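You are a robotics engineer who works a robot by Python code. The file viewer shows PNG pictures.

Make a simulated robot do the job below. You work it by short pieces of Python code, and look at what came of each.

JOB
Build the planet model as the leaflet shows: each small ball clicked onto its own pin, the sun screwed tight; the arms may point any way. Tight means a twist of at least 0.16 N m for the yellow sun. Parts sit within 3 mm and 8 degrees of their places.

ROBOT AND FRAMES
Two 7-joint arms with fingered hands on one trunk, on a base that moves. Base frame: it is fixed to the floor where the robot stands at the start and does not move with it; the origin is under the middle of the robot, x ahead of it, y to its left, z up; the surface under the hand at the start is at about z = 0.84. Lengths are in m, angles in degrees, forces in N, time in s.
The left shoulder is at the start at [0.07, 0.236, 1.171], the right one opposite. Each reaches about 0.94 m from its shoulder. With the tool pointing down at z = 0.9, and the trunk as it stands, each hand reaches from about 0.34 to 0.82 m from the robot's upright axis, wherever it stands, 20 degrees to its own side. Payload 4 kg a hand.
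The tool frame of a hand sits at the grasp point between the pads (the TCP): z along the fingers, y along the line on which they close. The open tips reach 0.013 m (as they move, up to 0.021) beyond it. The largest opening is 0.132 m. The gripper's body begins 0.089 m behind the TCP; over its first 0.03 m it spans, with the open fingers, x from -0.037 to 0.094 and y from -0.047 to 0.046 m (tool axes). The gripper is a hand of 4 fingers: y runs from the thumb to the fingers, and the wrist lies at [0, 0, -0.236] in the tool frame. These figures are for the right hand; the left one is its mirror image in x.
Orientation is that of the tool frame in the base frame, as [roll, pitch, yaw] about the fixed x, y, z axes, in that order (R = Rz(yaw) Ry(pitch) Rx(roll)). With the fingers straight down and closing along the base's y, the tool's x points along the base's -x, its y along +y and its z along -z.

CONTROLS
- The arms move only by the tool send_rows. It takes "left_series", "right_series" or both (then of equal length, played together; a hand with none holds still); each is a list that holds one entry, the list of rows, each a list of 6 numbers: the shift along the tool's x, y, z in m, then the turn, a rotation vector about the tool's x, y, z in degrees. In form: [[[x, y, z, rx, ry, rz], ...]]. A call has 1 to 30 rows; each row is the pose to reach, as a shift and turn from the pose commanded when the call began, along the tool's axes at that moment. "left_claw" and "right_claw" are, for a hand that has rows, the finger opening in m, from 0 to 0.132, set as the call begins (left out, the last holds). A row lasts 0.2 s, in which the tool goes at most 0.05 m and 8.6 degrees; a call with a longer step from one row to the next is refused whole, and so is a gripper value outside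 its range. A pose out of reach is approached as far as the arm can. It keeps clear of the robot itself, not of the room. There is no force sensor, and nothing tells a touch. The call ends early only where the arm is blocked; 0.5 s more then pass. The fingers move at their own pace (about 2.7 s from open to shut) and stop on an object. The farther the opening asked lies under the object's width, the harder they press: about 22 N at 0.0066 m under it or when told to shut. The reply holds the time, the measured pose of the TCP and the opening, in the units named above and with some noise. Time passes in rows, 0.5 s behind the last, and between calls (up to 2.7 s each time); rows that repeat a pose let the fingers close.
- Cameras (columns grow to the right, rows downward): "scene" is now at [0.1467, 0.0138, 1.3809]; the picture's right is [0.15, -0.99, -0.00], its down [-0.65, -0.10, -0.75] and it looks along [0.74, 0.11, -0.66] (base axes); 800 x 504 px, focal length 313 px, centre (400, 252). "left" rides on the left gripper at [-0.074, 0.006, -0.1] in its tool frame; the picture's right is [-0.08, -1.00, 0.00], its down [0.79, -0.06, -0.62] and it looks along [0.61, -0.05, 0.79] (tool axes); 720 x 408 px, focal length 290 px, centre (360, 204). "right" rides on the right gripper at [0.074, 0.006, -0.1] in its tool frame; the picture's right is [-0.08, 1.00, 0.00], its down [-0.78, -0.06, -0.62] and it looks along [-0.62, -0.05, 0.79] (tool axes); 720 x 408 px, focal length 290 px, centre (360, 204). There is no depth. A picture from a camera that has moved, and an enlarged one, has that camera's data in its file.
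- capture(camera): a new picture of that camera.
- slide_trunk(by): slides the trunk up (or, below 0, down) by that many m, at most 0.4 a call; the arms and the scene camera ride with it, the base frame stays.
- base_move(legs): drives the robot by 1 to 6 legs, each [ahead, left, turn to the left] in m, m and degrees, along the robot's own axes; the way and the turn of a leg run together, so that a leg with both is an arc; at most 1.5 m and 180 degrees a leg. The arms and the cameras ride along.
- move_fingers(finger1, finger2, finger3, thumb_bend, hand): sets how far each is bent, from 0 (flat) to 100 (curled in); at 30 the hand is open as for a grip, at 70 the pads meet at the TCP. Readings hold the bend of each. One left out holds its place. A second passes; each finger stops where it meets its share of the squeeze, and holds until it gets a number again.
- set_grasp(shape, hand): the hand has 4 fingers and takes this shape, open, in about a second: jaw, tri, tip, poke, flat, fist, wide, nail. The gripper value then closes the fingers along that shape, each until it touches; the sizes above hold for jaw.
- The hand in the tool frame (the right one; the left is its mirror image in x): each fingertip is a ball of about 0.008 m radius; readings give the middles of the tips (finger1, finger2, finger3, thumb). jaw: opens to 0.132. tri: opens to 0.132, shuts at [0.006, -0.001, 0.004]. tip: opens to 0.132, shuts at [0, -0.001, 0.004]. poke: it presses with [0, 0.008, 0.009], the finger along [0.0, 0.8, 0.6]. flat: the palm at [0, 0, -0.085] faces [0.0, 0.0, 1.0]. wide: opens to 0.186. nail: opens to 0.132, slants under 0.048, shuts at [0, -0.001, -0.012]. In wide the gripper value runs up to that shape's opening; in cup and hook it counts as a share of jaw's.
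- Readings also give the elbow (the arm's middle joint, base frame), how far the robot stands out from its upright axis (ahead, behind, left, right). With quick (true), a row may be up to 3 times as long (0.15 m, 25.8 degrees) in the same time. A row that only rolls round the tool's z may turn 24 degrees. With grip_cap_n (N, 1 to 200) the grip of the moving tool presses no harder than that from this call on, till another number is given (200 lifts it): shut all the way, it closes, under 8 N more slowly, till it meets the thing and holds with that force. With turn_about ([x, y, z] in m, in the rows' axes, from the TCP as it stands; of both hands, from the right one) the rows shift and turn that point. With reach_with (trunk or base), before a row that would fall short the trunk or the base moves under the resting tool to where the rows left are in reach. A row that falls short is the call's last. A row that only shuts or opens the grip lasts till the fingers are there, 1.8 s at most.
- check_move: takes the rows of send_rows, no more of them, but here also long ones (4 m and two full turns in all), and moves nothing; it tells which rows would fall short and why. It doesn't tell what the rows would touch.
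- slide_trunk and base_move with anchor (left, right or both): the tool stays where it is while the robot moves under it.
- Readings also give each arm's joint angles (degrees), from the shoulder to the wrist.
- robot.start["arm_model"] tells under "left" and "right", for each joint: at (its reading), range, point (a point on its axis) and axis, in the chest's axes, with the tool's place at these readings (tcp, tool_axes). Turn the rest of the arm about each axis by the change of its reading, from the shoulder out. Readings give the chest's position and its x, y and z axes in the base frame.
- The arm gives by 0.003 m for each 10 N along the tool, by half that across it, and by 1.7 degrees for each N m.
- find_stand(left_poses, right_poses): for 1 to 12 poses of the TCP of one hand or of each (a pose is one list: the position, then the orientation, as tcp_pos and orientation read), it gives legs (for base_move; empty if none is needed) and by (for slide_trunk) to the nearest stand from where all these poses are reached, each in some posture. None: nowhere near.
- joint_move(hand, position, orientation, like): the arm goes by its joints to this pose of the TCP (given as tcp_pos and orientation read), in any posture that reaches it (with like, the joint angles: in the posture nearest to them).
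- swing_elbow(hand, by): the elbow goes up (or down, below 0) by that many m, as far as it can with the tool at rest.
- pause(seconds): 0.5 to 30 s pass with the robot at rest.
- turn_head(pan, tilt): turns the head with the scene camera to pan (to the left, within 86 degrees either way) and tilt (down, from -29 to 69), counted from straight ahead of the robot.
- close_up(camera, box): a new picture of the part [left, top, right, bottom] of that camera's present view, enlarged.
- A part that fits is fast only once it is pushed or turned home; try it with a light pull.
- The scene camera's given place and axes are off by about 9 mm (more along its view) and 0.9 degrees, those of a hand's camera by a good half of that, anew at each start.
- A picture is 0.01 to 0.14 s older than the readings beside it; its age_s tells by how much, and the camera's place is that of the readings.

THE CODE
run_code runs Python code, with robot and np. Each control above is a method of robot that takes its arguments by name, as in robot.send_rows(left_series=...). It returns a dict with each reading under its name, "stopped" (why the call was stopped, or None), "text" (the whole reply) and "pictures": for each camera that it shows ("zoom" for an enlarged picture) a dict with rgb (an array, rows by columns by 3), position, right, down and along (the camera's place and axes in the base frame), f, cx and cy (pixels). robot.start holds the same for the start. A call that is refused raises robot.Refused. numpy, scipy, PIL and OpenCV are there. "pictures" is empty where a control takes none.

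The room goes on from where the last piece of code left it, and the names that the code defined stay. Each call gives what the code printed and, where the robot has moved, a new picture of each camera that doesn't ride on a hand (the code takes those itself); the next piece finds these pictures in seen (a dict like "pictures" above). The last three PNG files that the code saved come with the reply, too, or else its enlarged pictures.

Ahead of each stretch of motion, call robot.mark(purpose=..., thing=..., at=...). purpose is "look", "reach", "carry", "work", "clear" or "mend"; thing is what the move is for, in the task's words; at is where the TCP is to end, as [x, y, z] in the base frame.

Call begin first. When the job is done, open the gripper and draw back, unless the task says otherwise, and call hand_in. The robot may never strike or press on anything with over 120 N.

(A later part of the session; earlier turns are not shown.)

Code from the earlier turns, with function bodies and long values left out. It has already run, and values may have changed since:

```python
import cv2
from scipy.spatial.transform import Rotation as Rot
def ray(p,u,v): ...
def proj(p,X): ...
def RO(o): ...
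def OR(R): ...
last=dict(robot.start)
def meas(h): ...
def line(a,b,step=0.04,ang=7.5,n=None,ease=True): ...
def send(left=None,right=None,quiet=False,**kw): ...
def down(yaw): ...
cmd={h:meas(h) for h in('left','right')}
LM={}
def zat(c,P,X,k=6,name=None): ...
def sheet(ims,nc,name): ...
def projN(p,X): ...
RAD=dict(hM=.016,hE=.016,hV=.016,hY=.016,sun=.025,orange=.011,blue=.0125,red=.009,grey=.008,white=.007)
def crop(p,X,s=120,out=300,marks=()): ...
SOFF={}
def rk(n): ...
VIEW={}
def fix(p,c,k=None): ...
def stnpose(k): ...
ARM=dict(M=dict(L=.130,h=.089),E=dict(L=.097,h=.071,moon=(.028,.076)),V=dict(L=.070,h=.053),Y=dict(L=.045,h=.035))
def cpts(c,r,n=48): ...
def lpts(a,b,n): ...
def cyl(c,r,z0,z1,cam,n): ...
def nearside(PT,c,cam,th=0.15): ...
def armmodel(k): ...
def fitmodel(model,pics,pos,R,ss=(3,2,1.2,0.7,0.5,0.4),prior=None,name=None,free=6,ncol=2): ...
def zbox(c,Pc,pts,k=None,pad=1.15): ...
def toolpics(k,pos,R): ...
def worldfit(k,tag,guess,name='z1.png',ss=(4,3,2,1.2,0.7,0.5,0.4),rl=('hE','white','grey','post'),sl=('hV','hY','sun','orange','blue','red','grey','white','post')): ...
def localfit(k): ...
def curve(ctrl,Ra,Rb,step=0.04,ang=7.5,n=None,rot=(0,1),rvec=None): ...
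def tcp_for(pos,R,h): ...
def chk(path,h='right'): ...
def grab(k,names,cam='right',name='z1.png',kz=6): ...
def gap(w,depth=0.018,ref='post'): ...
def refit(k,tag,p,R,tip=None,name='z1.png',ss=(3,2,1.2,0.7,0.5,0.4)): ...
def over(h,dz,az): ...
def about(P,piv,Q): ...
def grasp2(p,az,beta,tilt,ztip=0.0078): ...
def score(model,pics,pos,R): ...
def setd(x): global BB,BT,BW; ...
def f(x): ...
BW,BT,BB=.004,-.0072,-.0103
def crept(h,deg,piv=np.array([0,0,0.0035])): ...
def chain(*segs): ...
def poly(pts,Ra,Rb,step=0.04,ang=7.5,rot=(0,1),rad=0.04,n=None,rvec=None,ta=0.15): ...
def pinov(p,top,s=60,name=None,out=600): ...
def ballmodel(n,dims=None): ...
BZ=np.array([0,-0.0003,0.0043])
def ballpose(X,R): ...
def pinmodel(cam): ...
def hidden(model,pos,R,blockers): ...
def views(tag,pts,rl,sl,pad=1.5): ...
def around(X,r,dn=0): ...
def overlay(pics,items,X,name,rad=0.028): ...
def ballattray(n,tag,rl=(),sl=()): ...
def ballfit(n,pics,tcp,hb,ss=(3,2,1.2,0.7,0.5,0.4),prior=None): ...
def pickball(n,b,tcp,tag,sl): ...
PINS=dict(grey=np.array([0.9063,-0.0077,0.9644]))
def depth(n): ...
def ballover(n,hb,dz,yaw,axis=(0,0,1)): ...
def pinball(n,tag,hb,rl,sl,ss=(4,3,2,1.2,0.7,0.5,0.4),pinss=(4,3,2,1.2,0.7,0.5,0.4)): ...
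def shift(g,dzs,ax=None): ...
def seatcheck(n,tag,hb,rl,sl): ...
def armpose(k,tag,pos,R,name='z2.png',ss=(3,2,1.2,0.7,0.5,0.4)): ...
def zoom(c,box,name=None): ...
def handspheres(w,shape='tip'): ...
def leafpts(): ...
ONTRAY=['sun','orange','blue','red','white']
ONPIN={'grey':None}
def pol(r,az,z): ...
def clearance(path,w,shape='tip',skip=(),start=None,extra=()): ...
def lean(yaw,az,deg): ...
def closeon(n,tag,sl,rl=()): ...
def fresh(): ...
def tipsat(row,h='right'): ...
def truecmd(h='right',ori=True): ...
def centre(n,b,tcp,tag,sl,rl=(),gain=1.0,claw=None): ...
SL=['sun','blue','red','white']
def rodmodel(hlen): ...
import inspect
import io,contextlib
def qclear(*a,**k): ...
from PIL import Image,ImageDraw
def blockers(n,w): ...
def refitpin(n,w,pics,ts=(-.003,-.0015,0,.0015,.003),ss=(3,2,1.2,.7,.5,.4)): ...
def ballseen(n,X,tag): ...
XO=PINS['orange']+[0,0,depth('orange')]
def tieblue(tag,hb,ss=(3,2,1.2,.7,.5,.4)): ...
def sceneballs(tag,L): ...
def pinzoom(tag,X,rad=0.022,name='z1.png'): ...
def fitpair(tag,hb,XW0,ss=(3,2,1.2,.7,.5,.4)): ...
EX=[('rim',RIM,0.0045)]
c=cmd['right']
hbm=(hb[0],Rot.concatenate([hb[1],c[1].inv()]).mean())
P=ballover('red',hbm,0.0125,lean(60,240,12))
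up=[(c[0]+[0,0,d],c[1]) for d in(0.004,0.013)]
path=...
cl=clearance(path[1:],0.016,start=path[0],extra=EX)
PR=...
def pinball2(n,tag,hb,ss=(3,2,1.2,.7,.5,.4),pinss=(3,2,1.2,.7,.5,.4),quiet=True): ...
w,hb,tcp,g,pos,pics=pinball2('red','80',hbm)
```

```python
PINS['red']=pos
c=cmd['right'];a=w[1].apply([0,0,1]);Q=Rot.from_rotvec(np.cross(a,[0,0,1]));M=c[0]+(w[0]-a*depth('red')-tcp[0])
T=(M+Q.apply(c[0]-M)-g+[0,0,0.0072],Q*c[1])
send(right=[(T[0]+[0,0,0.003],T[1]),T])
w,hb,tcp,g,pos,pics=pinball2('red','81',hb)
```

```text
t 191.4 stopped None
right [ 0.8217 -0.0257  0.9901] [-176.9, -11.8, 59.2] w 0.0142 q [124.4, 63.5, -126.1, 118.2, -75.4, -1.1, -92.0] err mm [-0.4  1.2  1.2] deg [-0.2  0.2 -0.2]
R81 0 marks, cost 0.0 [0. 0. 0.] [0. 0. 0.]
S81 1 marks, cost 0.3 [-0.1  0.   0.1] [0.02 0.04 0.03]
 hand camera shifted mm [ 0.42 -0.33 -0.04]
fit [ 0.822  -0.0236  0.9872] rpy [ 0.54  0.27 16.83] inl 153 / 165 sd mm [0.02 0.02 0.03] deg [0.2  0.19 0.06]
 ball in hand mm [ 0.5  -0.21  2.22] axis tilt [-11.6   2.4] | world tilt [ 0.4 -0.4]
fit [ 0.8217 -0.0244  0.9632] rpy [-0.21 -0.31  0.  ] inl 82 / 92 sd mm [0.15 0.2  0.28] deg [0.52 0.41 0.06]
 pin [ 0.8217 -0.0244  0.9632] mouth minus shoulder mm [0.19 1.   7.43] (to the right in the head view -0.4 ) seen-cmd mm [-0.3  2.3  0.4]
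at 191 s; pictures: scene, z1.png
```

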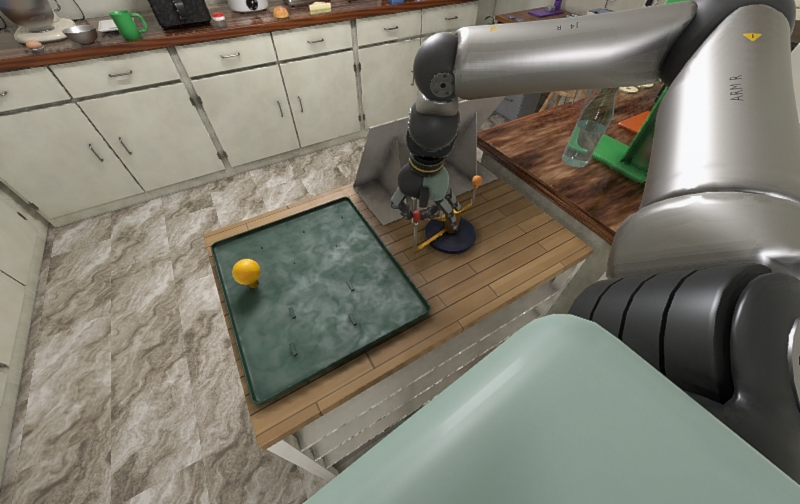

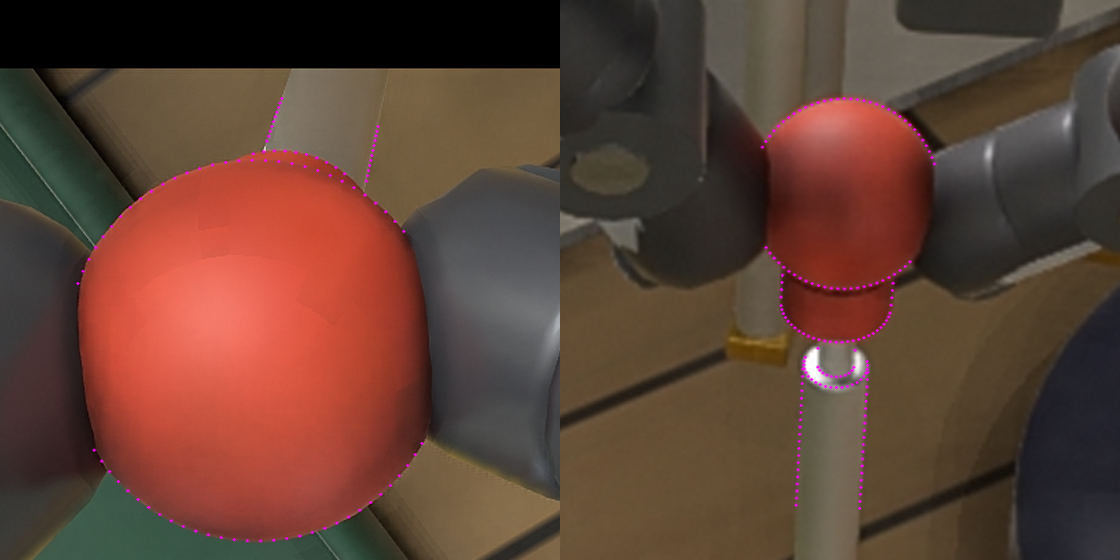

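```python
PINS['red']=pos
send(right=shift(g*[1,.75,1],[0.0065,0.0045,0.0028]))
w,hb,tcp,g,pos,pics=pinball2('red','82',hb,pinss=(2,1.2,.7,.5,.4))
im=pinzoom('S82',PINS['red']+[0,0,.006],0.022,'z2.png');oR=ballseen('orange',XO,'S82')
```

```text
t 192.1 stopped None
right [ 0.8225 -0.0275  0.9847] [-176.9, -11.8, 59.2] w 0.0142 q [123.8, 63.6, -126.3, 118.4, -74.9, -1.8, -91.9] err mm [0.6 0.1 0.5] deg [-0.2  0.2 -0.2]
R82 0 marks, cost 0.0 [0. 0. 0.] [0. 0. 0.]
S82 1 marks, cost 0.3 [-0.1  0.   0. ] [0.02 0.04 0.03]
 hand camera shifted mm [-0.22  0.18  0.02]
fit [ 0.8218 -0.0253  0.9824] rpy [ 0.3   0.13 16.8 ] inl 162 / 168 sd mm [0.02 0.02 0.03] deg [0.2  0.2  0.06]
 ball in hand mm [ 0.56 -0.2   2.13] axis tilt [-11.7   2.7] | world tilt [ 0.2 -0.2]
fit [ 0.8217 -0.0249  0.9632] rpy [-0.15 -0.31  0.  ] inl 57 / 57 sd mm [0.15 0.16 2.  ] deg [0.48 0.47 0.06]
 pin [ 0.8217 -0.0249  0.9632] mouth minus shoulder mm [ 0.03 -0.38  2.63] (to the right in the head view 0.24 ) seen-cmd mm [-0.3  1.3  0.2]
orange off the expected place, mm right/down [1.39 0.92] 116
at 192 s; pictures: scene, z1.png, z2.png
```

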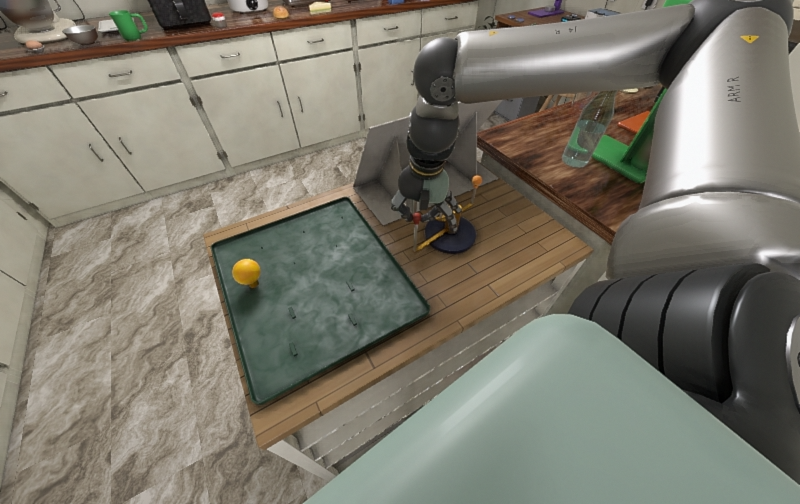

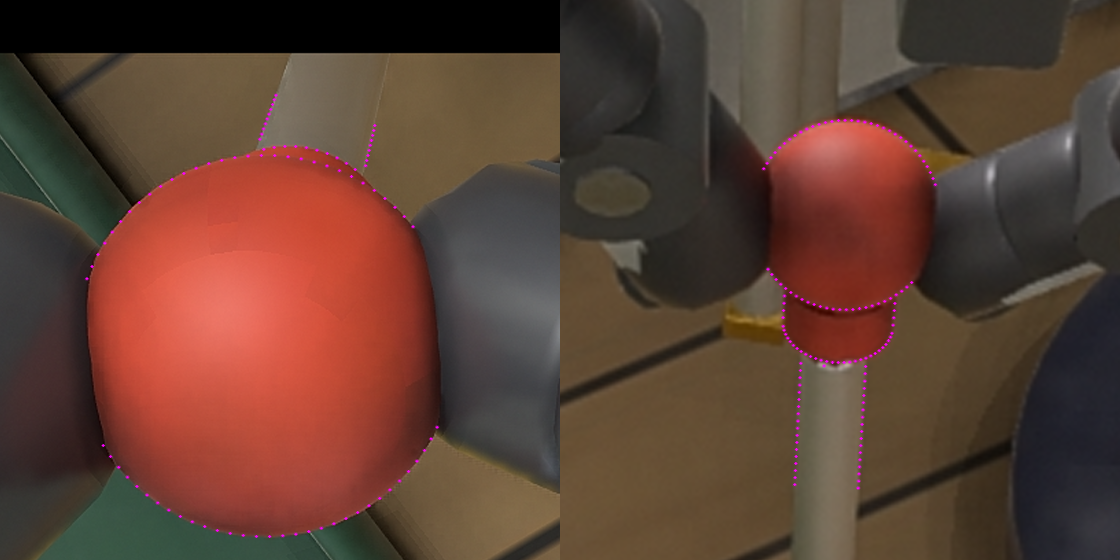

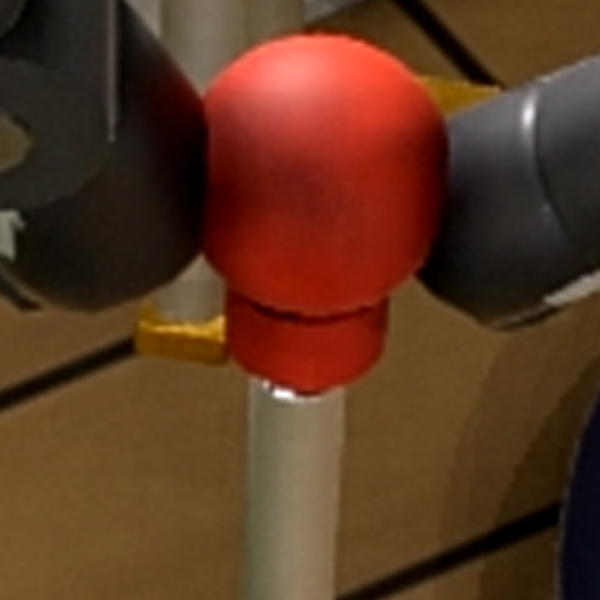

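```python
c=cmd['right'];cs=(c[0]+[-0.0001,0.0002,-0.0026],c[1]);inw=np.array([0.98,0.2,0])
robot.mark(purpose='work',thing='red ball',at=[0.822,-0.027,0.980])
send(right=[(cs[0]+(inw*0.35*max(k-.5,0)+[0,0,-k])*1e-3,cs[1]) for k in(-1,0.5,2.5,4.5,6.5)])
def redstate(tag,hb):
    tp,tR=meas('right');X=tp+tR.apply(hb[0]);grab('S'+tag,SL,'scene',name=None);localfit('S'+tag)
    d=ballseen('orange',XO,'S'+tag)-oR;print(' orange moved',np.round(d,2));ballseen('red',PINS['red']+[0,0,depth('red')],'S'+tag)
    im=pinzoom('S'+tag,PINS['red']+[0,0,.006],0.022,'z1.png')
    full=fix(VIEW['S'+tag]['full'],'scene','S'+tag);Image.fromarray(zat('scene',full,np.array([0.92,-0.01,0.91]),5)['rgb']).save('z2.png')
redstate('83',hb)
```

```text
t 193.6 stopped None
right [ 0.8204 -0.0274  0.9785] [-176.8, -12.0, 59.4] w 0.0145 q [122.9, 63.8, -126.4, 118.3, -74.1, -2.6, -92.3] err mm [-3.5 -0.4  3.4] deg [0.  0.2 0.1]
S83 1 marks, cost 0.3 [-0.1  0.   0.1] [0.03 0.04 0.03]
orange off the expected place, mm right/down [-0.04 -0.11] 116
 orange moved [-1.43 -1.03]
red off the expected place, mm right/down [-0.85  3.16] 88
at 194 s; pictures: scene, z1.png, z2.png
```

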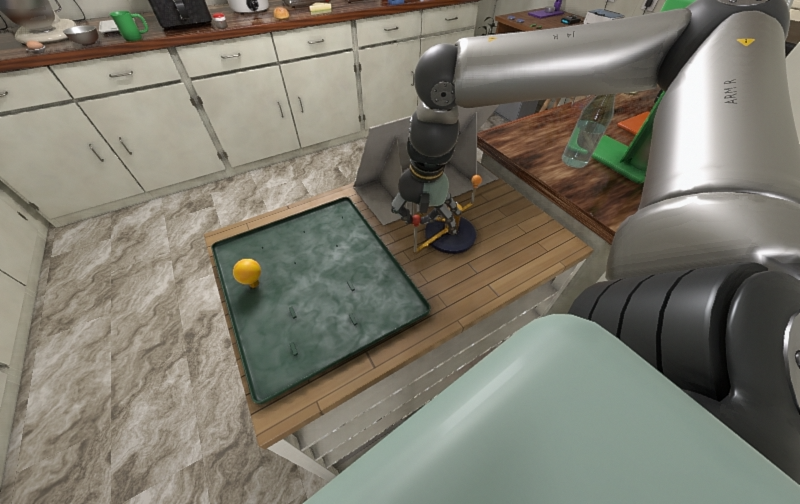

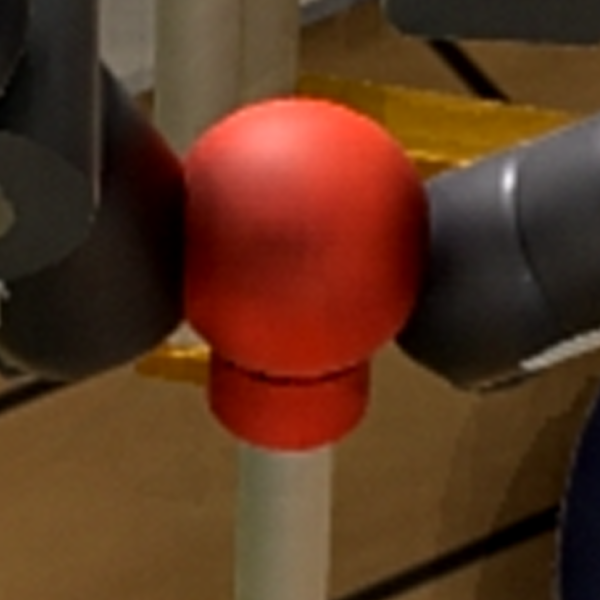

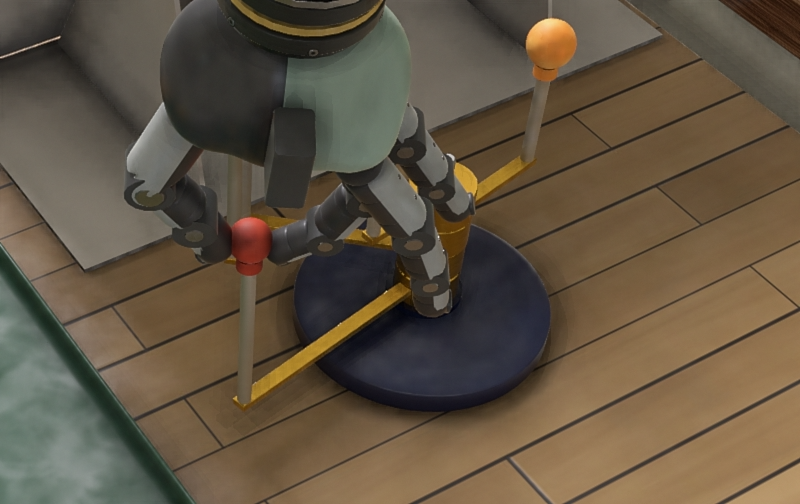

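```python
send(right=[(cs[0]+(inw*0.35*(k-.5)+[0,0,-k])*1e-3,cs[1]) for k in(7.8,7.8)]+[(cs[0]+(inw*0.3*abs(k)+[0,0,-k])*1e-3,cs[1]) for k in(4.5,1,-1.5,-3.5)])
redstate('84',hb)
```

```text
t 195.0 stopped None
right [ 0.8248 -0.026   0.9848] [-177.1, -11.8, 59.1] w 0.0142 q [124.4, 63.5, -127.5, 118.3, -74.2, -1.8, -92.1] err mm [ 2.   1.2 -0.3] deg [-0.3  0.  -0.3]
S84 1 marks, cost 0.3 [-0.1  0.   0. ] [0.02 0.04 0.03]
orange off the expected place, mm right/down [1.36 0.52] 116
 orange moved [-0.03 -0.4 ]
red off the expected place, mm right/down [ 1.85 -1.79] 92
at 195 s; pictures: scene, z1.png, z2.png
```

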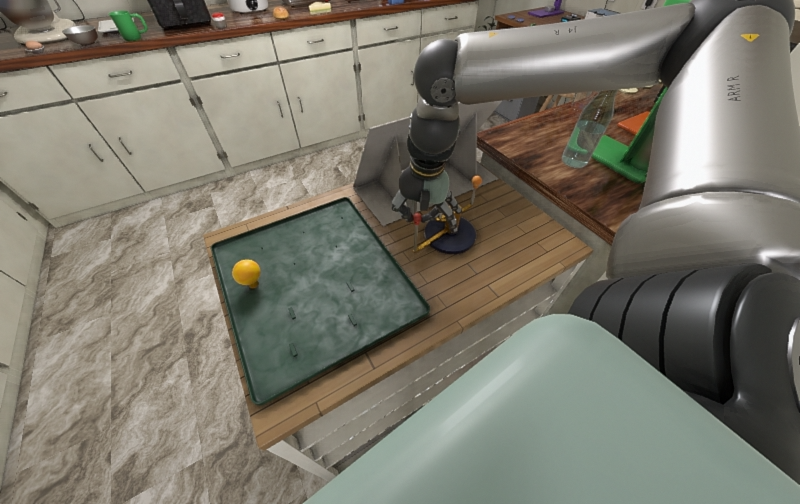

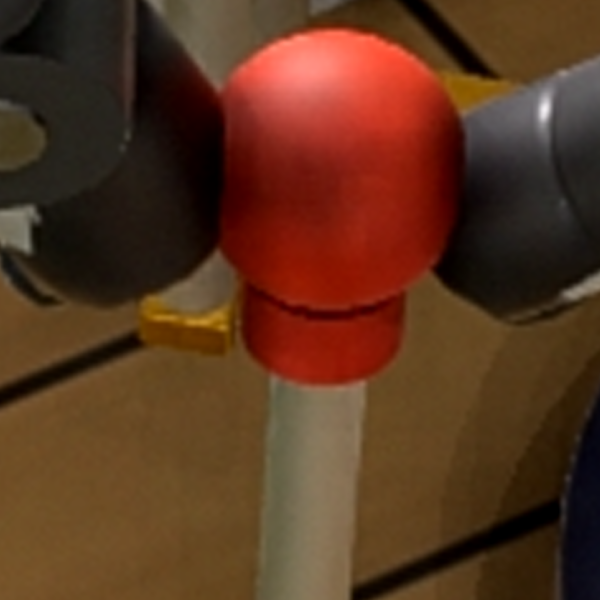

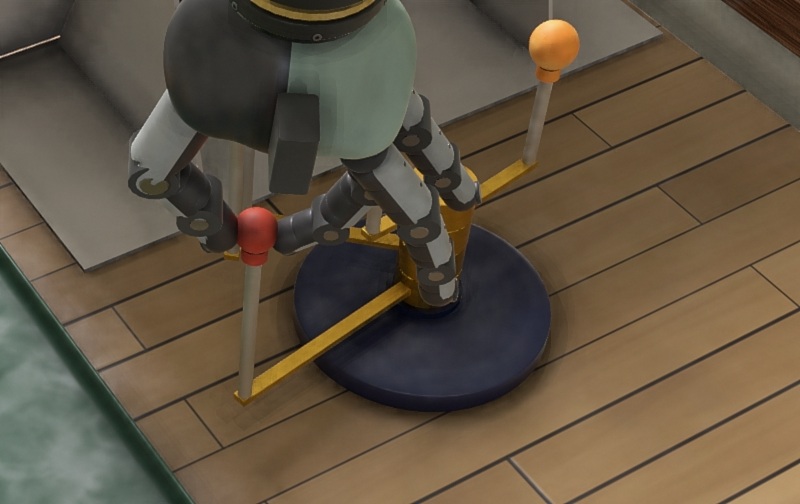

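```python
send(right=[(cs[0]+[0.0002,0,0.0058],cs[1])])
redstate('85',hb)
```

```text
t 195.5 stopped None
right [ 0.8245 -0.0265  0.9866] [-177.1, -11.8, 59.1] w 0.0137 q [124.6, 63.5, -127.3, 118.3, -74.6, -1.5, -92.0] err mm [ 2.5  0.9 -0.8] deg [-0.3  0.  -0.3]
S85 1 marks, cost 0.3 [-0.1  0.   0.1] [0.03 0.04 0.04]
orange off the expected place, mm right/down [1.47 0.61] 111
 orange moved [ 0.08 -0.3 ]
red off the expected place, mm right/down [ 2.85 -3.14] 86
at 196 s; pictures: scene, z1.png, z2.png
```

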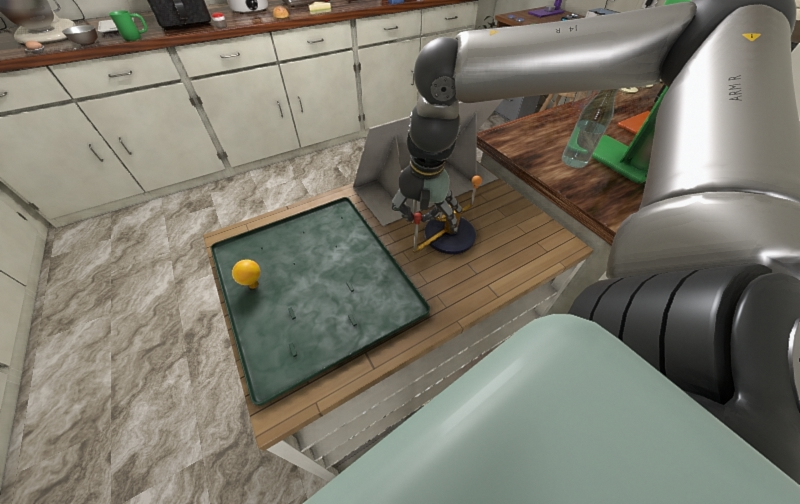

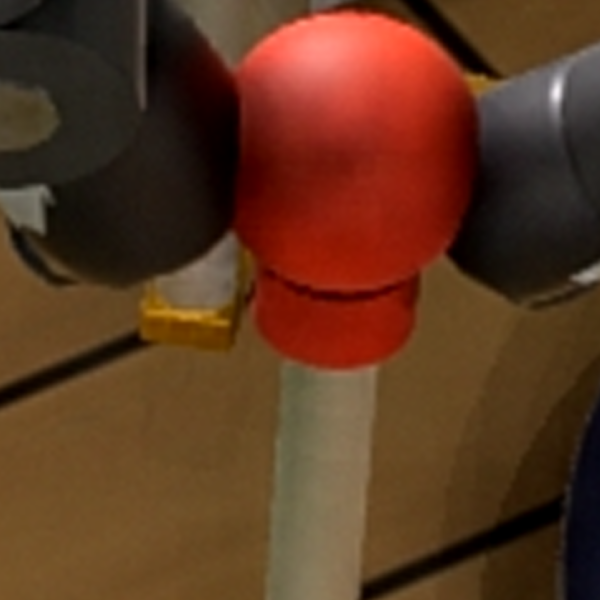

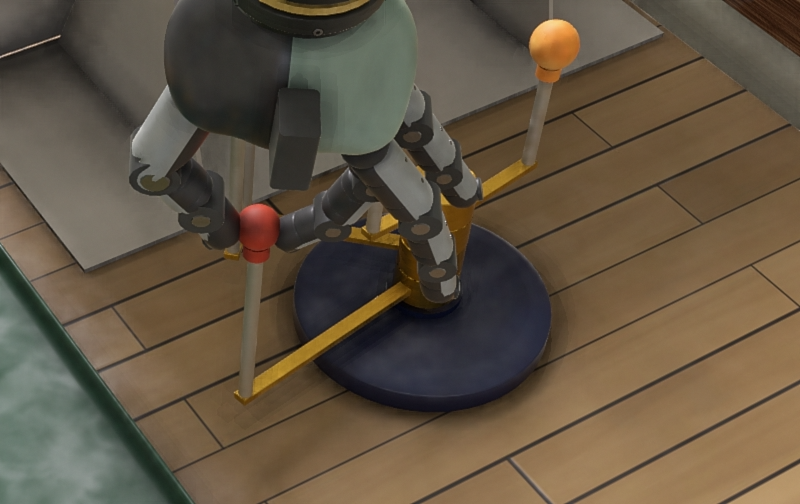

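```python
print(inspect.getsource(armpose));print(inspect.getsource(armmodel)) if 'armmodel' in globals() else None
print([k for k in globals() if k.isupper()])
foot=np.array([0.822,-0.0245,0.872])
pics=views('86',around(foot,.02,.02)+around(foot+[0,0,.11],.014),[],SL,1.05)
for k,p in enumerate(pics): Image.fromarray(p['rgb']).save(f'z{k+1}.png')
```

```text
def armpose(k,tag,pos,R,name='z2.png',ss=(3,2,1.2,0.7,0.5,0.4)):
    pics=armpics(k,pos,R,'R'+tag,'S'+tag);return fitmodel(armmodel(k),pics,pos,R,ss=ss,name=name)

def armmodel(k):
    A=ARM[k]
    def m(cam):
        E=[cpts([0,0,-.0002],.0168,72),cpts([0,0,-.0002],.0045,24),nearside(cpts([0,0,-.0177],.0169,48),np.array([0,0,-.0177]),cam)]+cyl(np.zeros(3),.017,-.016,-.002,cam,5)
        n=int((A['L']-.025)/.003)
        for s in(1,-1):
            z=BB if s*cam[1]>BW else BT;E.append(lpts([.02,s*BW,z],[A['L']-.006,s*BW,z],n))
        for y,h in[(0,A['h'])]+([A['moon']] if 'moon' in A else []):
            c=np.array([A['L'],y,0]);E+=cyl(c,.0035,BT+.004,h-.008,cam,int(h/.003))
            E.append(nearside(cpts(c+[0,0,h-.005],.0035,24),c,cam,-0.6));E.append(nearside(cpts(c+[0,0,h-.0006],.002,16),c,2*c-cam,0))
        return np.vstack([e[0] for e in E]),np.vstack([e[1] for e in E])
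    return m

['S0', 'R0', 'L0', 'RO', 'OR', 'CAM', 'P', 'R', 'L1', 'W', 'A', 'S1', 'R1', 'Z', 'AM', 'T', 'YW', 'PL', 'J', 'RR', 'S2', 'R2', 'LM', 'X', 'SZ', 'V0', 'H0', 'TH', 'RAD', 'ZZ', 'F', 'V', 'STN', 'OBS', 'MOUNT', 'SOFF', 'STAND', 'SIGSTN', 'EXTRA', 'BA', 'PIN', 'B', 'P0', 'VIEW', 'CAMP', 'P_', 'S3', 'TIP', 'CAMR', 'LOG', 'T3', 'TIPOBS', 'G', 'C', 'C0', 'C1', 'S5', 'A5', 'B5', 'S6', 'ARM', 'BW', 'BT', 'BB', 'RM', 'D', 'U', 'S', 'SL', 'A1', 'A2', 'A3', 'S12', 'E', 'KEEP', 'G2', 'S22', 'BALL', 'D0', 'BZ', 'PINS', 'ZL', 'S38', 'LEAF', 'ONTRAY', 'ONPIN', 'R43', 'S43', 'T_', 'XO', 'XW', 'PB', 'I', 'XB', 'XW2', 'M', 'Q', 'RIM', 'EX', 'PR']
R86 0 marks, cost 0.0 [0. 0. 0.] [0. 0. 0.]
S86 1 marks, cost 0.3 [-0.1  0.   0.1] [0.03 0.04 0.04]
at 196 s; pictures: z1.png, z2.png
```

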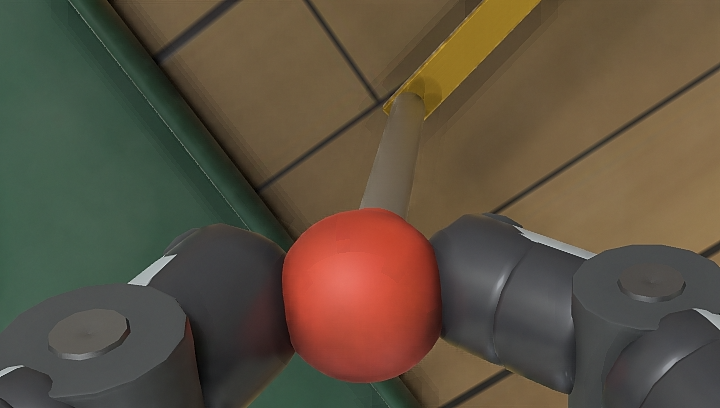

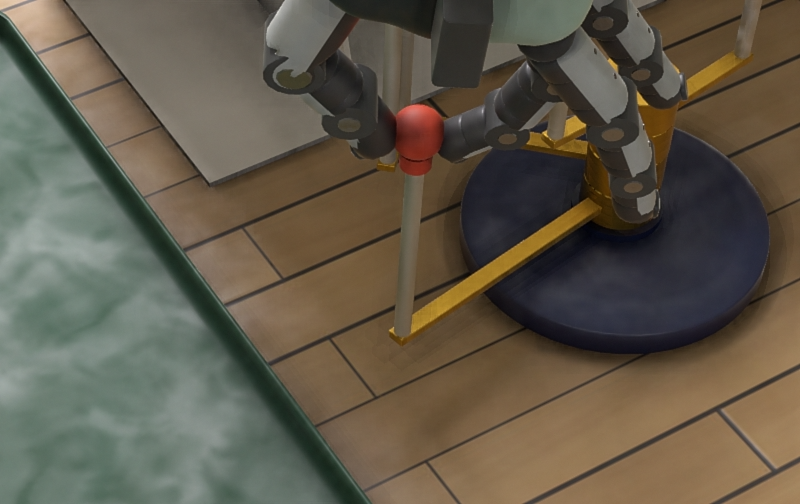

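```python
print(ARM,BW,BT,BB)
def marsfit(tag,pos,R,hb):
    tp,tR=meas('right');X=tp+tR.apply(hb[0]);L=ARM['M']['L'] if 'M' in ARM else ARM['hM']['L'];k='M' if 'M' in ARM else 'hM'
    pics=views(tag,around(foot,.02,.02)+around(foot+[0,0,.11],.014)+[np.array([.89,-.011,.87])],[],SL,1.02);tcp=stnpose('R'+tag)
    with contextlib.redirect_stdout(io.StringIO()):
        C=[ballfit('red',[p],tcp,hb)[0][0] for p in pics]
    d=[(c_-p['position'])/np.linalg.norm(c_-p['position']) for c_,p in zip(C,pics)];nn=np.cross(*d);nn/=np.linalg.norm(nn);dl=nn*((C[1]-C[0])@nn)
    pics[0]=dict(pics[0],position=pics[0]['position']+dl);tcp=(tcp[0]+dl,tcp[1])
    w,h,m=ballfit('red',pics,tcp,hb)
    def mm(cam):
        E=[];n=24
        for s in(1,-1):
            z=BB if s*cam[1]>BW else BT;E.append(lpts([L-.07,s*BW,z],[L-.008,s*BW,z],n))
        c=np.array([L,0,0]);E+=cyl(c,.0035,BT+.004,ARM[k]['h']-.014,cam,30);E.append(nearside(cpts(c+[0,0,BT],.0035,24),c,cam,0.2))
        return np.vstack([e[0] for e in E]),np.vstack([e[1] for e in E])
    m2=hidden(mm,pos,R,blockers('red',w))
    pos,R=fitmodel(m2,pics,pos,R,ss=(4,3,2,1.2,.7,.5,.4),name='z1.png',prior=[.003,.003,.003,.05,.05,.05])
    print('ball in arm mm',np.round((R.inv().apply(w[0]-pos)-[L,0,ARM[k]['h']-.005+depth('red')])*1e3,2),'foot',pos+R.apply([L,0,BT]),'ball',w[0]);return pos,R
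pm,Rm_=marsfit('87',np.array([0.951,0.0008,0.8815]),RO([0,-1.2,191.2]),hb)
```

```text
{'M': {'L': 0.13, 'h': 0.089}, 'E': {'L': 0.098, 'h': 0.071, 'moon': (0.028, 0.075)}, 'V': {'L': 0.07, 'h': 0.053}, 'Y': {'L': 0.045, 'h': 0.035}} 0.004 -0.0072 -0.0103
R87 0 marks, cost 0.0 [0. 0. 0.] [0. 0. 0.]
S87 1 marks, cost 0.3 [-0.1  0.   0.1] [0.03 0.04 0.04]
fit [ 0.8246 -0.0249  0.9831] rpy [ 0.08  0.66 16.69] inl 149 / 166 sd mm [0.02 0.02 0.03] deg [0.22 0.21 0.06]
 ball in hand mm [0.12 0.27 3.11] axis tilt [-12.    2.4] | world tilt [0.7 0.1]
fit [0.9504 0.0008 0.8839] rpy [   0.06   -0.62 -168.23] inl 171 / 191 sd mm [0.07 0.11 0.23] deg [0.12 0.11 0.06]
ball in arm mm [-0.57 -0.35 -2.79] foot [ 0.823  -0.0257  0.8781] ball [ 0.8246 -0.0249  0.9831]
at 196 s; pictures: z1.png
```

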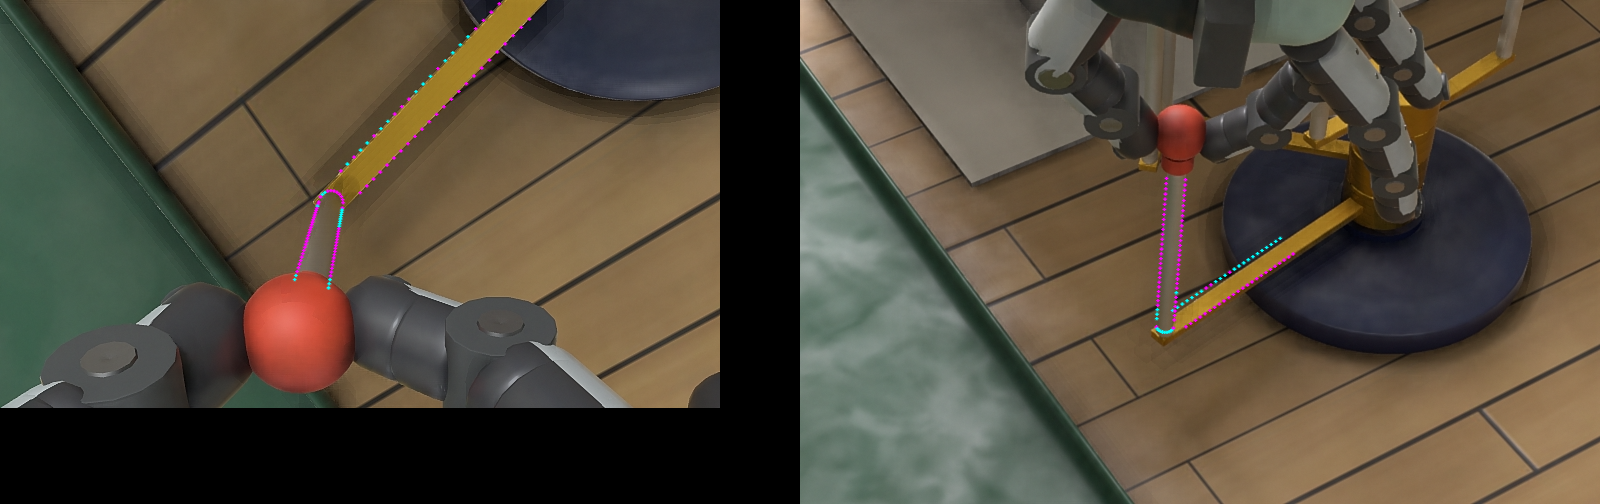

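```python
def footstate(tag,hb,F):
    tp,tR=meas('right');X=tp+tR.apply(hb[0])
    pics=views(tag,around(X,RAD['red']+.006),[],SL,1.15);tcp=stnpose('R'+tag)
    with contextlib.redirect_stdout(io.StringIO()):
        C=[ballfit('red',[p],tcp,hb)[0][0] for p in pics]
    d=[(c_-p['position'])/np.linalg.norm(c_-p['position']) for c_,p in zip(C,pics)];nn=np.cross(*d);nn/=np.linalg.norm(nn);dl=nn*((C[1]-C[0])@nn)
    pics[0]=dict(pics[0],position=pics[0]['position']+dl);tcp=(tcp[0]+dl,tcp[1])
    w,h,m=ballfit('red',pics,tcp,hb)
    fp=[]
    for cam,t in(('right','R'),('scene','S')):
        full=fix(VIEW[t+tag]['full'],cam,t+tag);p=fix(zat(cam,full,F,6),cam,t+tag)
        if cam=='right':p['position']=p['position']+dl
        fp.append(p)
    return w[0],fp
F0=np.array([0.8215,-0.0257,0.875])
BA_,FA=footstate('88',hb,F0)
robot.mark(purpose='clear',thing='red ball',at=[0.822,-0.027,1.03])
send(right=[(cs[0]+[0,0,d],cs[1]) for d in(0.002,-0.001)])
BB_,FB=footstate('89',hb,F0)
def cross_rays(rs):
    A=sum(np.eye(3)-np.outer(d,d)/(d@d) for o,d in rs);return np.linalg.solve(A,sum((np.eye(3)-np.outer(d,d)/(d@d))@o for o,d in rs))
ra=[];rb=[];ims=[]
for pa,pb in zip(FA,FB):
    u,v=proj(pa,F0);u,v=int(round(u)),int(round(v));s=int(0.008*pa['f']/np.linalg.norm(F0-pa['position']))
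    yb=lambda p:cv2.GaussianBlur((p['rgb'][...,0].astype('f4')-p['rgb'][...,2]),(0,0),0.8)
    r_=cv2.matchTemplate(yb(pb),yb(pa)[v-s:v+s,u-s:u+s],cv2.TM_CCOEFF_NORMED);_,mx,_,(x,y)=cv2.minMaxLoc(r_)
    sub=lambda a,b,c_:0.5*(a-c_)/(a-2*b+c_);ub,vb=x+s+sub(*r_[y,x-1:x+2]),y+s+sub(*r_[y-1:y+2,x]);print('match',round(mx,3))
    ra.append(ray(pa,u,v));rb.append(ray(pb,ub,vb));ims+=[crop(pa,np.array([u,v]),3*s,300,[np.array([[u,v]])]),crop(pb,np.array([ub,vb]),3*s,300,[np.array([[ub,vb]])])]
fa,fb=cross_rays(ra),cross_rays(rb);sheet(ims,4,'z1.png')
print('ball rose mm',np.round((BA_-BB_)*1e3,2),'foot rose mm',np.round((fa-fb)*1e3,2),'length pulled/seated',np.linalg.norm(BA_-fa)*1e3,np.linalg.norm(BB_-fb)*1e3)
```

```text
R88 0 marks, cost 0.0 [0. 0. 0.] [0. 0. 0.]
S88 1 marks, cost 0.3 [-0.1  0.   0.1] [0.03 0.04 0.04]
fit [ 0.8246 -0.0249  0.9831] rpy [ 0.16  0.7  16.69] inl 155 / 167 sd mm [0.02 0.02 0.03] deg [0.22 0.21 0.06]
 ball in hand mm [0.12 0.27 3.11] axis tilt [-12.    2.3] | world tilt [0.7 0. ]
t 196.2 stopped None
right [ 0.8221 -0.0282  0.9816] [-177.0, -11.8, 59.2] w 0.0137 q [123.8, 63.3, -127.3, 118.5, -74.0, -2.2, -91.7] err mm [ 0.3 -0.8  1. ] deg [-0.3  0.1 -0.2]
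R89 0 marks, cost 0.0 [0. 0. 0.] [0. 0. 0.]
S89 1 marks, cost 0.3 [-0.1  0.   0.1] [0.03 0.04 0.03]
fit [ 0.8217 -0.0256  0.9788] rpy [-0.18 -0.6  16.83] inl 169 / 175 sd mm [0.02 0.02 0.03] deg [0.2  0.18 0.06]
 ball in hand mm [0.41 0.21 2.21] axis tilt [-11.4   3.5] | world tilt [-0.6 -0. ]
match 0.962
match 0.985
ball rose mm [2.94 0.61 4.3 ] foot rose mm [ 0.18 -0.34  4.2 ] length pulled/seated 108.15320076427685 108.0118065282311
at 196 s; pictures: scene, z1.png
```

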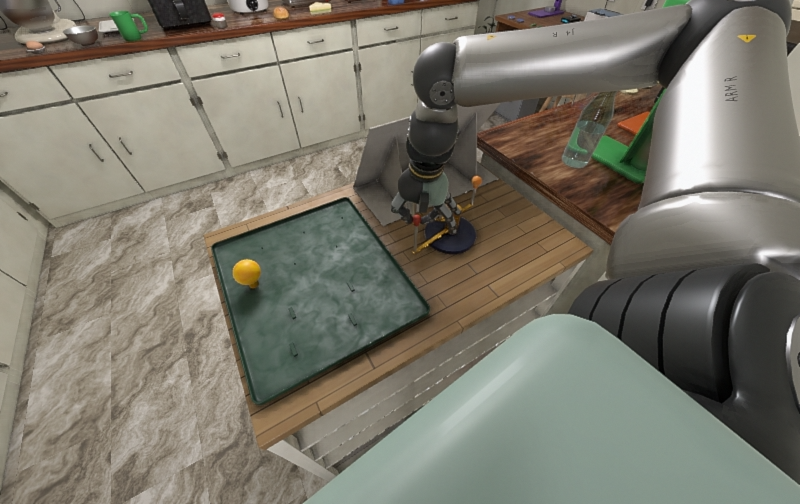

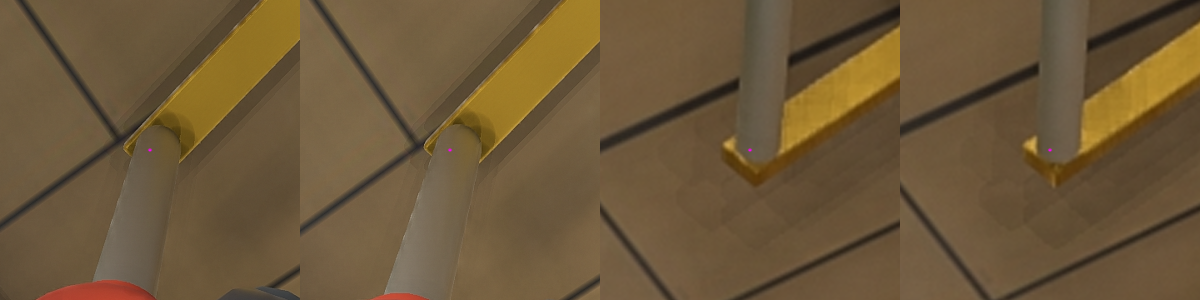

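```python
send(right=[(cs[0],cs[1])],right_claw=0.036)
ONPIN['red']=1;PINS['red']=np.array([0.8217,-0.0254,0.9629])
BZ0=BZ.copy();BZ=np.array([0,-0.0005,0.0115])
Rw=down(60);Pw=ballpose(LM['sun'],Rw)[0];print(Pw)
truecmd();c=cmd['right']
up=[(c[0]+[0,0,0.008],c[1])]
path=up+poly([up[-1][0],c[0]+[-0.002,0,0.05],[0.62,0.04,1.02],Pw+[0.005,0,0.085],Pw+[0,0,0.022]],c[1],Rw,rot=(0.1,0.7),rad=0.06,ta=0.12)
clearance(path[:4],0.036);clearance(path,0.08);chk(path)
pics=views('90',around(np.array([0.95,0,0.94]),.03,.02),[],SL,1.1)
for k,p in enumerate(pics): Image.fromarray(p['rgb']).save(f'z{k+1}.png')
```

```text
t 196.9 stopped None
right [ 0.8225 -0.0284  0.982 ] [-177.0, -11.8, 59.2] w 0.0162 q [123.9, 63.4, -127.3, 118.5, -74.1, -2.2, -91.8] err mm [ 0.7 -1.   0.4] deg [-0.3  0.1 -0.2]
[0.4581 0.0888 0.9043]
true cmd minus tracked mm [-0.4  0.3 -0.2] deg [-0.02 -0.02  0.01]
clear mm (row, sphere): {'red': (7, 0, 6), 'pin red': (17, 0, 10), 'grey': (21, 0, 20), 'pin grey': (30, 0, 20), 'post': (64, 0, 20)}
clear mm (row, sphere): {'sun': (19, 13, 6), 'grey': (21, 0, 20), 'red': (22, 3, 10), 'pin grey': (30, 0, 20), 'pin red': (38, 0, 10)}
14 rows: every row is in reach
R90 0 marks, cost 0.0 [0. 0. 0.] [0. 0. 0.]
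S90 1 marks, cost 0.3 [-0.1  0.   0.1] [0.02 0.04 0.03]
at 197 s; pictures: scene, z1.png, z2.png
```

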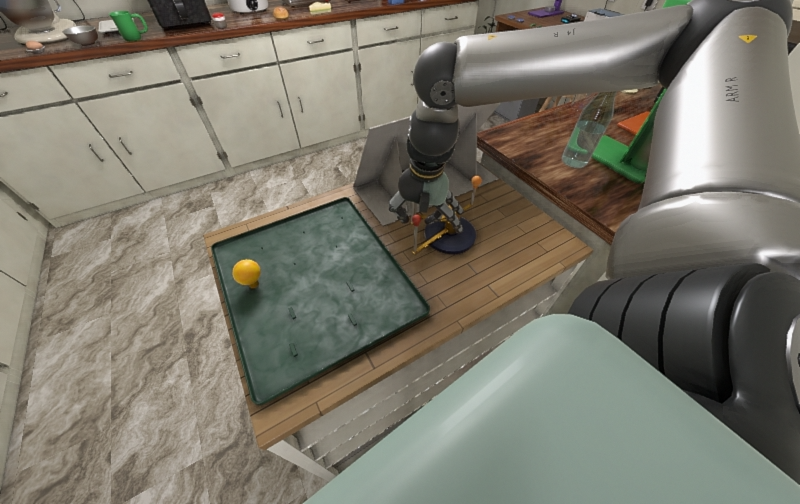

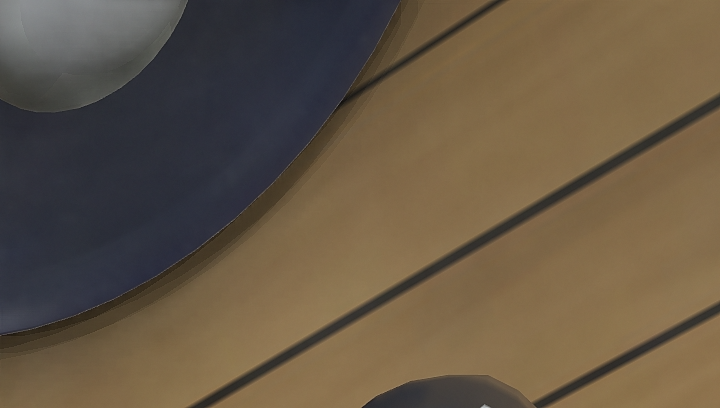

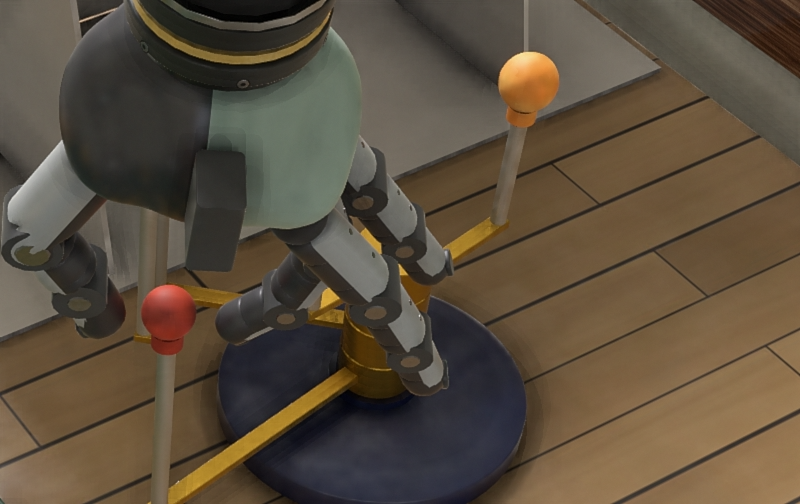

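```python
robot.mark(purpose='reach',thing='yellow sun',at=list(np.round(Pw,3)))
send(right=path,right_claw=0.082)
b,tcp=ballattray('sun','91',sl=SL)
print(last['right_fingertips'],last['right_bend'])
```

```text
t 200.7 stopped None
right [0.4566 0.0872 0.9249] [-180.0, 0.0, 60.1] w 0.0807 q [100.5, -3.3, -122.0, 53.1, -68.9, 27.5, -85.3] err mm [-1.5 -1.6 -1.4] deg [0.  0.  0.1]
R91 1 marks, cost 3.9 [-1.   1.1 -0. ] [0.01 0.01 0.  ]
S91 0 marks, cost 0.0 [0. 0. 0.] [0. 0. 0.]
sun in tool mm [ 0.15  1.1  31.6 ] fit 117
[[0.0236, 0.1027, -0.0128], [-0.0004, 0.0487, 0.0064], [-0.0233, 0.1017, -0.0122], [-0.0002, -0.0507, 0.0044]] [0.0, 45.0, 1.0, 46.0]
at 201 s; pictures: scene, z1.png
```

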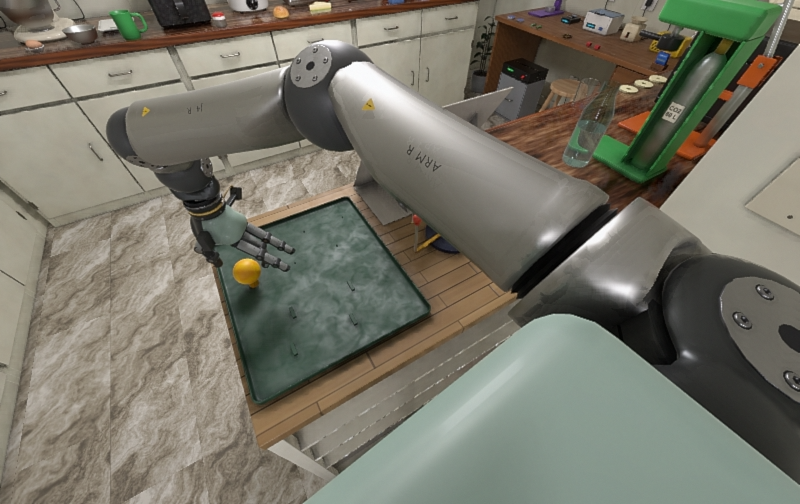

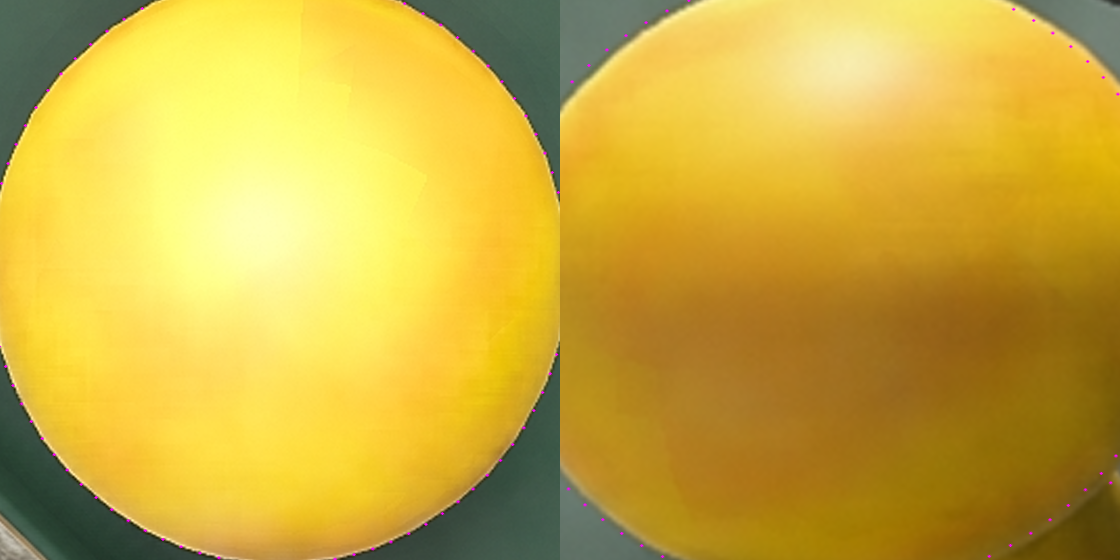

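```python
def sunhand(tag,X,name='z1.png'):
    """the sun's middle in the tool frame, from the hand camera alone"""
    grab('R'+tag,[],name=None);localfit_=SOFF.pop('R'+tag,None)
    p=zbox('right',fix(VIEW['R'+tag]['full'],'right','R'+tag),around(X,RAD['sun']+.004,.002),'R'+tag,1.1);tcp=stnpose('R'+tag)
    h0=(tcp[1].inv().apply(X-tcp[0]),tcp[1].inv())
    with contextlib.redirect_stdout(io.StringIO()): w,h,m=ballfit('sun',[p],tcp,h0,ss=(4,3,2,1.2,.7,.5,.4),prior=[.01]*3+[.001]*3)
    P_,T_=m(w[1].inv().apply(p['position']-w[0]));U=projN(p,w[1].apply(P_)+w[0]);im=p['rgb'].copy()
    for a in U:cv2.circle(im,(int(a[0]*16-8),int(a[1]*16-8)),20,(255,0,255),-1,cv2.LINE_AA,4)
    if name:Image.fromarray(im).save(name)
    print('sun in tool mm',np.round(h[0]*1e3,2),'world',w[0]);return h[0],w[0],tcp
b1,Xs,tcp=sunhand('92',LM['sun'])
c=cmd['right'];e=c[1].inv().apply(meas('right')[0]-c[0])
d=(b1+b)/2-BZ+0.5*e;print(d)
if np.linalg.norm(b1-b)<0.003:
    T=(c[0]+c[1].apply(d),c[1]);send(right=line(c,T,n=2,ease=False),right_claw=0.066)
    b1,Xs,tcp=sunhand('93',LM['sun']);print(last['right_fingertips'])
```

```text
sun in tool mm [-0.05  1.09 32.03] world [0.4586 0.0876 0.8924]
[-0.001   0.0013  0.021 ]
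t 202.2 stopped None
right [0.4575 0.0868 0.9051] [-179.9, 0.0, 60.1] w 0.0658 q [98.6, -3.2, -122.4, 53.1, -67.4, 26.0, -84.9] err mm [-1.2 -0.4 -0.2] deg [0.  0.1 0.1]
sun in tool mm [ 0.56 -0.38 11.73] world [0.4581 0.0882 0.8929]
[[0.0227, 0.0993, -0.0084], [0.0, 0.0413, 0.0051], [-0.0228, 0.1013, -0.0112], [-0.0004, -0.0426, 0.0024]]
at 202 s; pictures: scene, z1.png
```

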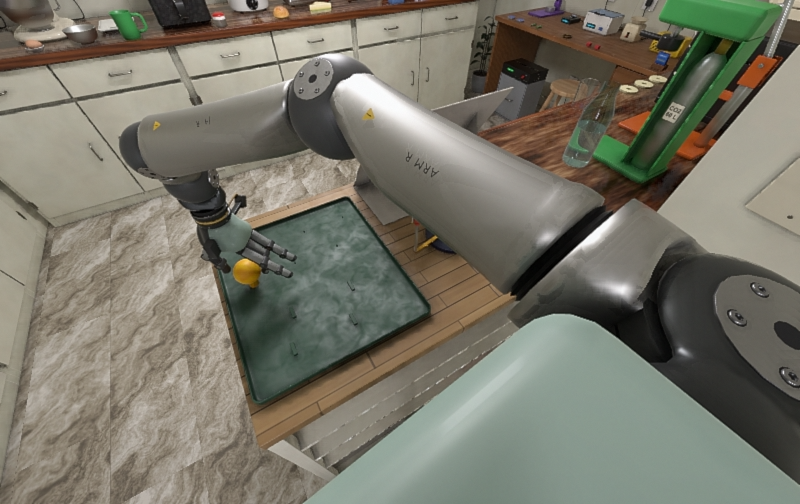

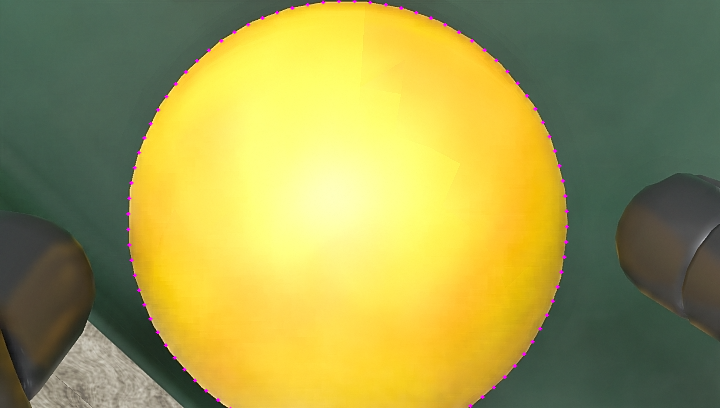

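```python
r=send(right=[cmd['right']],right_claw=0.047);print(r['right_fingertips'],r['right_bend'])
b1,Xs,tcp=sunhand('94',LM['sun'])
grab('S94',[],'scene',name=None);full=fix(VIEW['S94']['full'],'scene','S94');Image.fromarray(zat('scene',full,LM['sun'],5)['rgb']).save('z2.png')
```

```text
t 203.5 stopped None
right [0.4575 0.0869 0.9051] [-179.9, 0.0, 60.1] w 0.0464 q [98.6, -3.2, -122.4, 53.0, -67.4, 26.0, -84.9] err mm [-1.2 -0.3 -0.2] deg [0.  0.1 0.1]
[[0.0233, 0.0937, -0.0043], [0.0002, 0.0302, 0.004], [-0.0229, 0.0943, -0.0053], [-0.0002, -0.0335, 0.0026]] [10.0, 57.0, 10.0, 55.0]
sun in tool mm [ 0.32 -0.74 11.63] world [0.4577 0.0883 0.893 ]
at 204 s; pictures: scene, z1.png, z2.png
```

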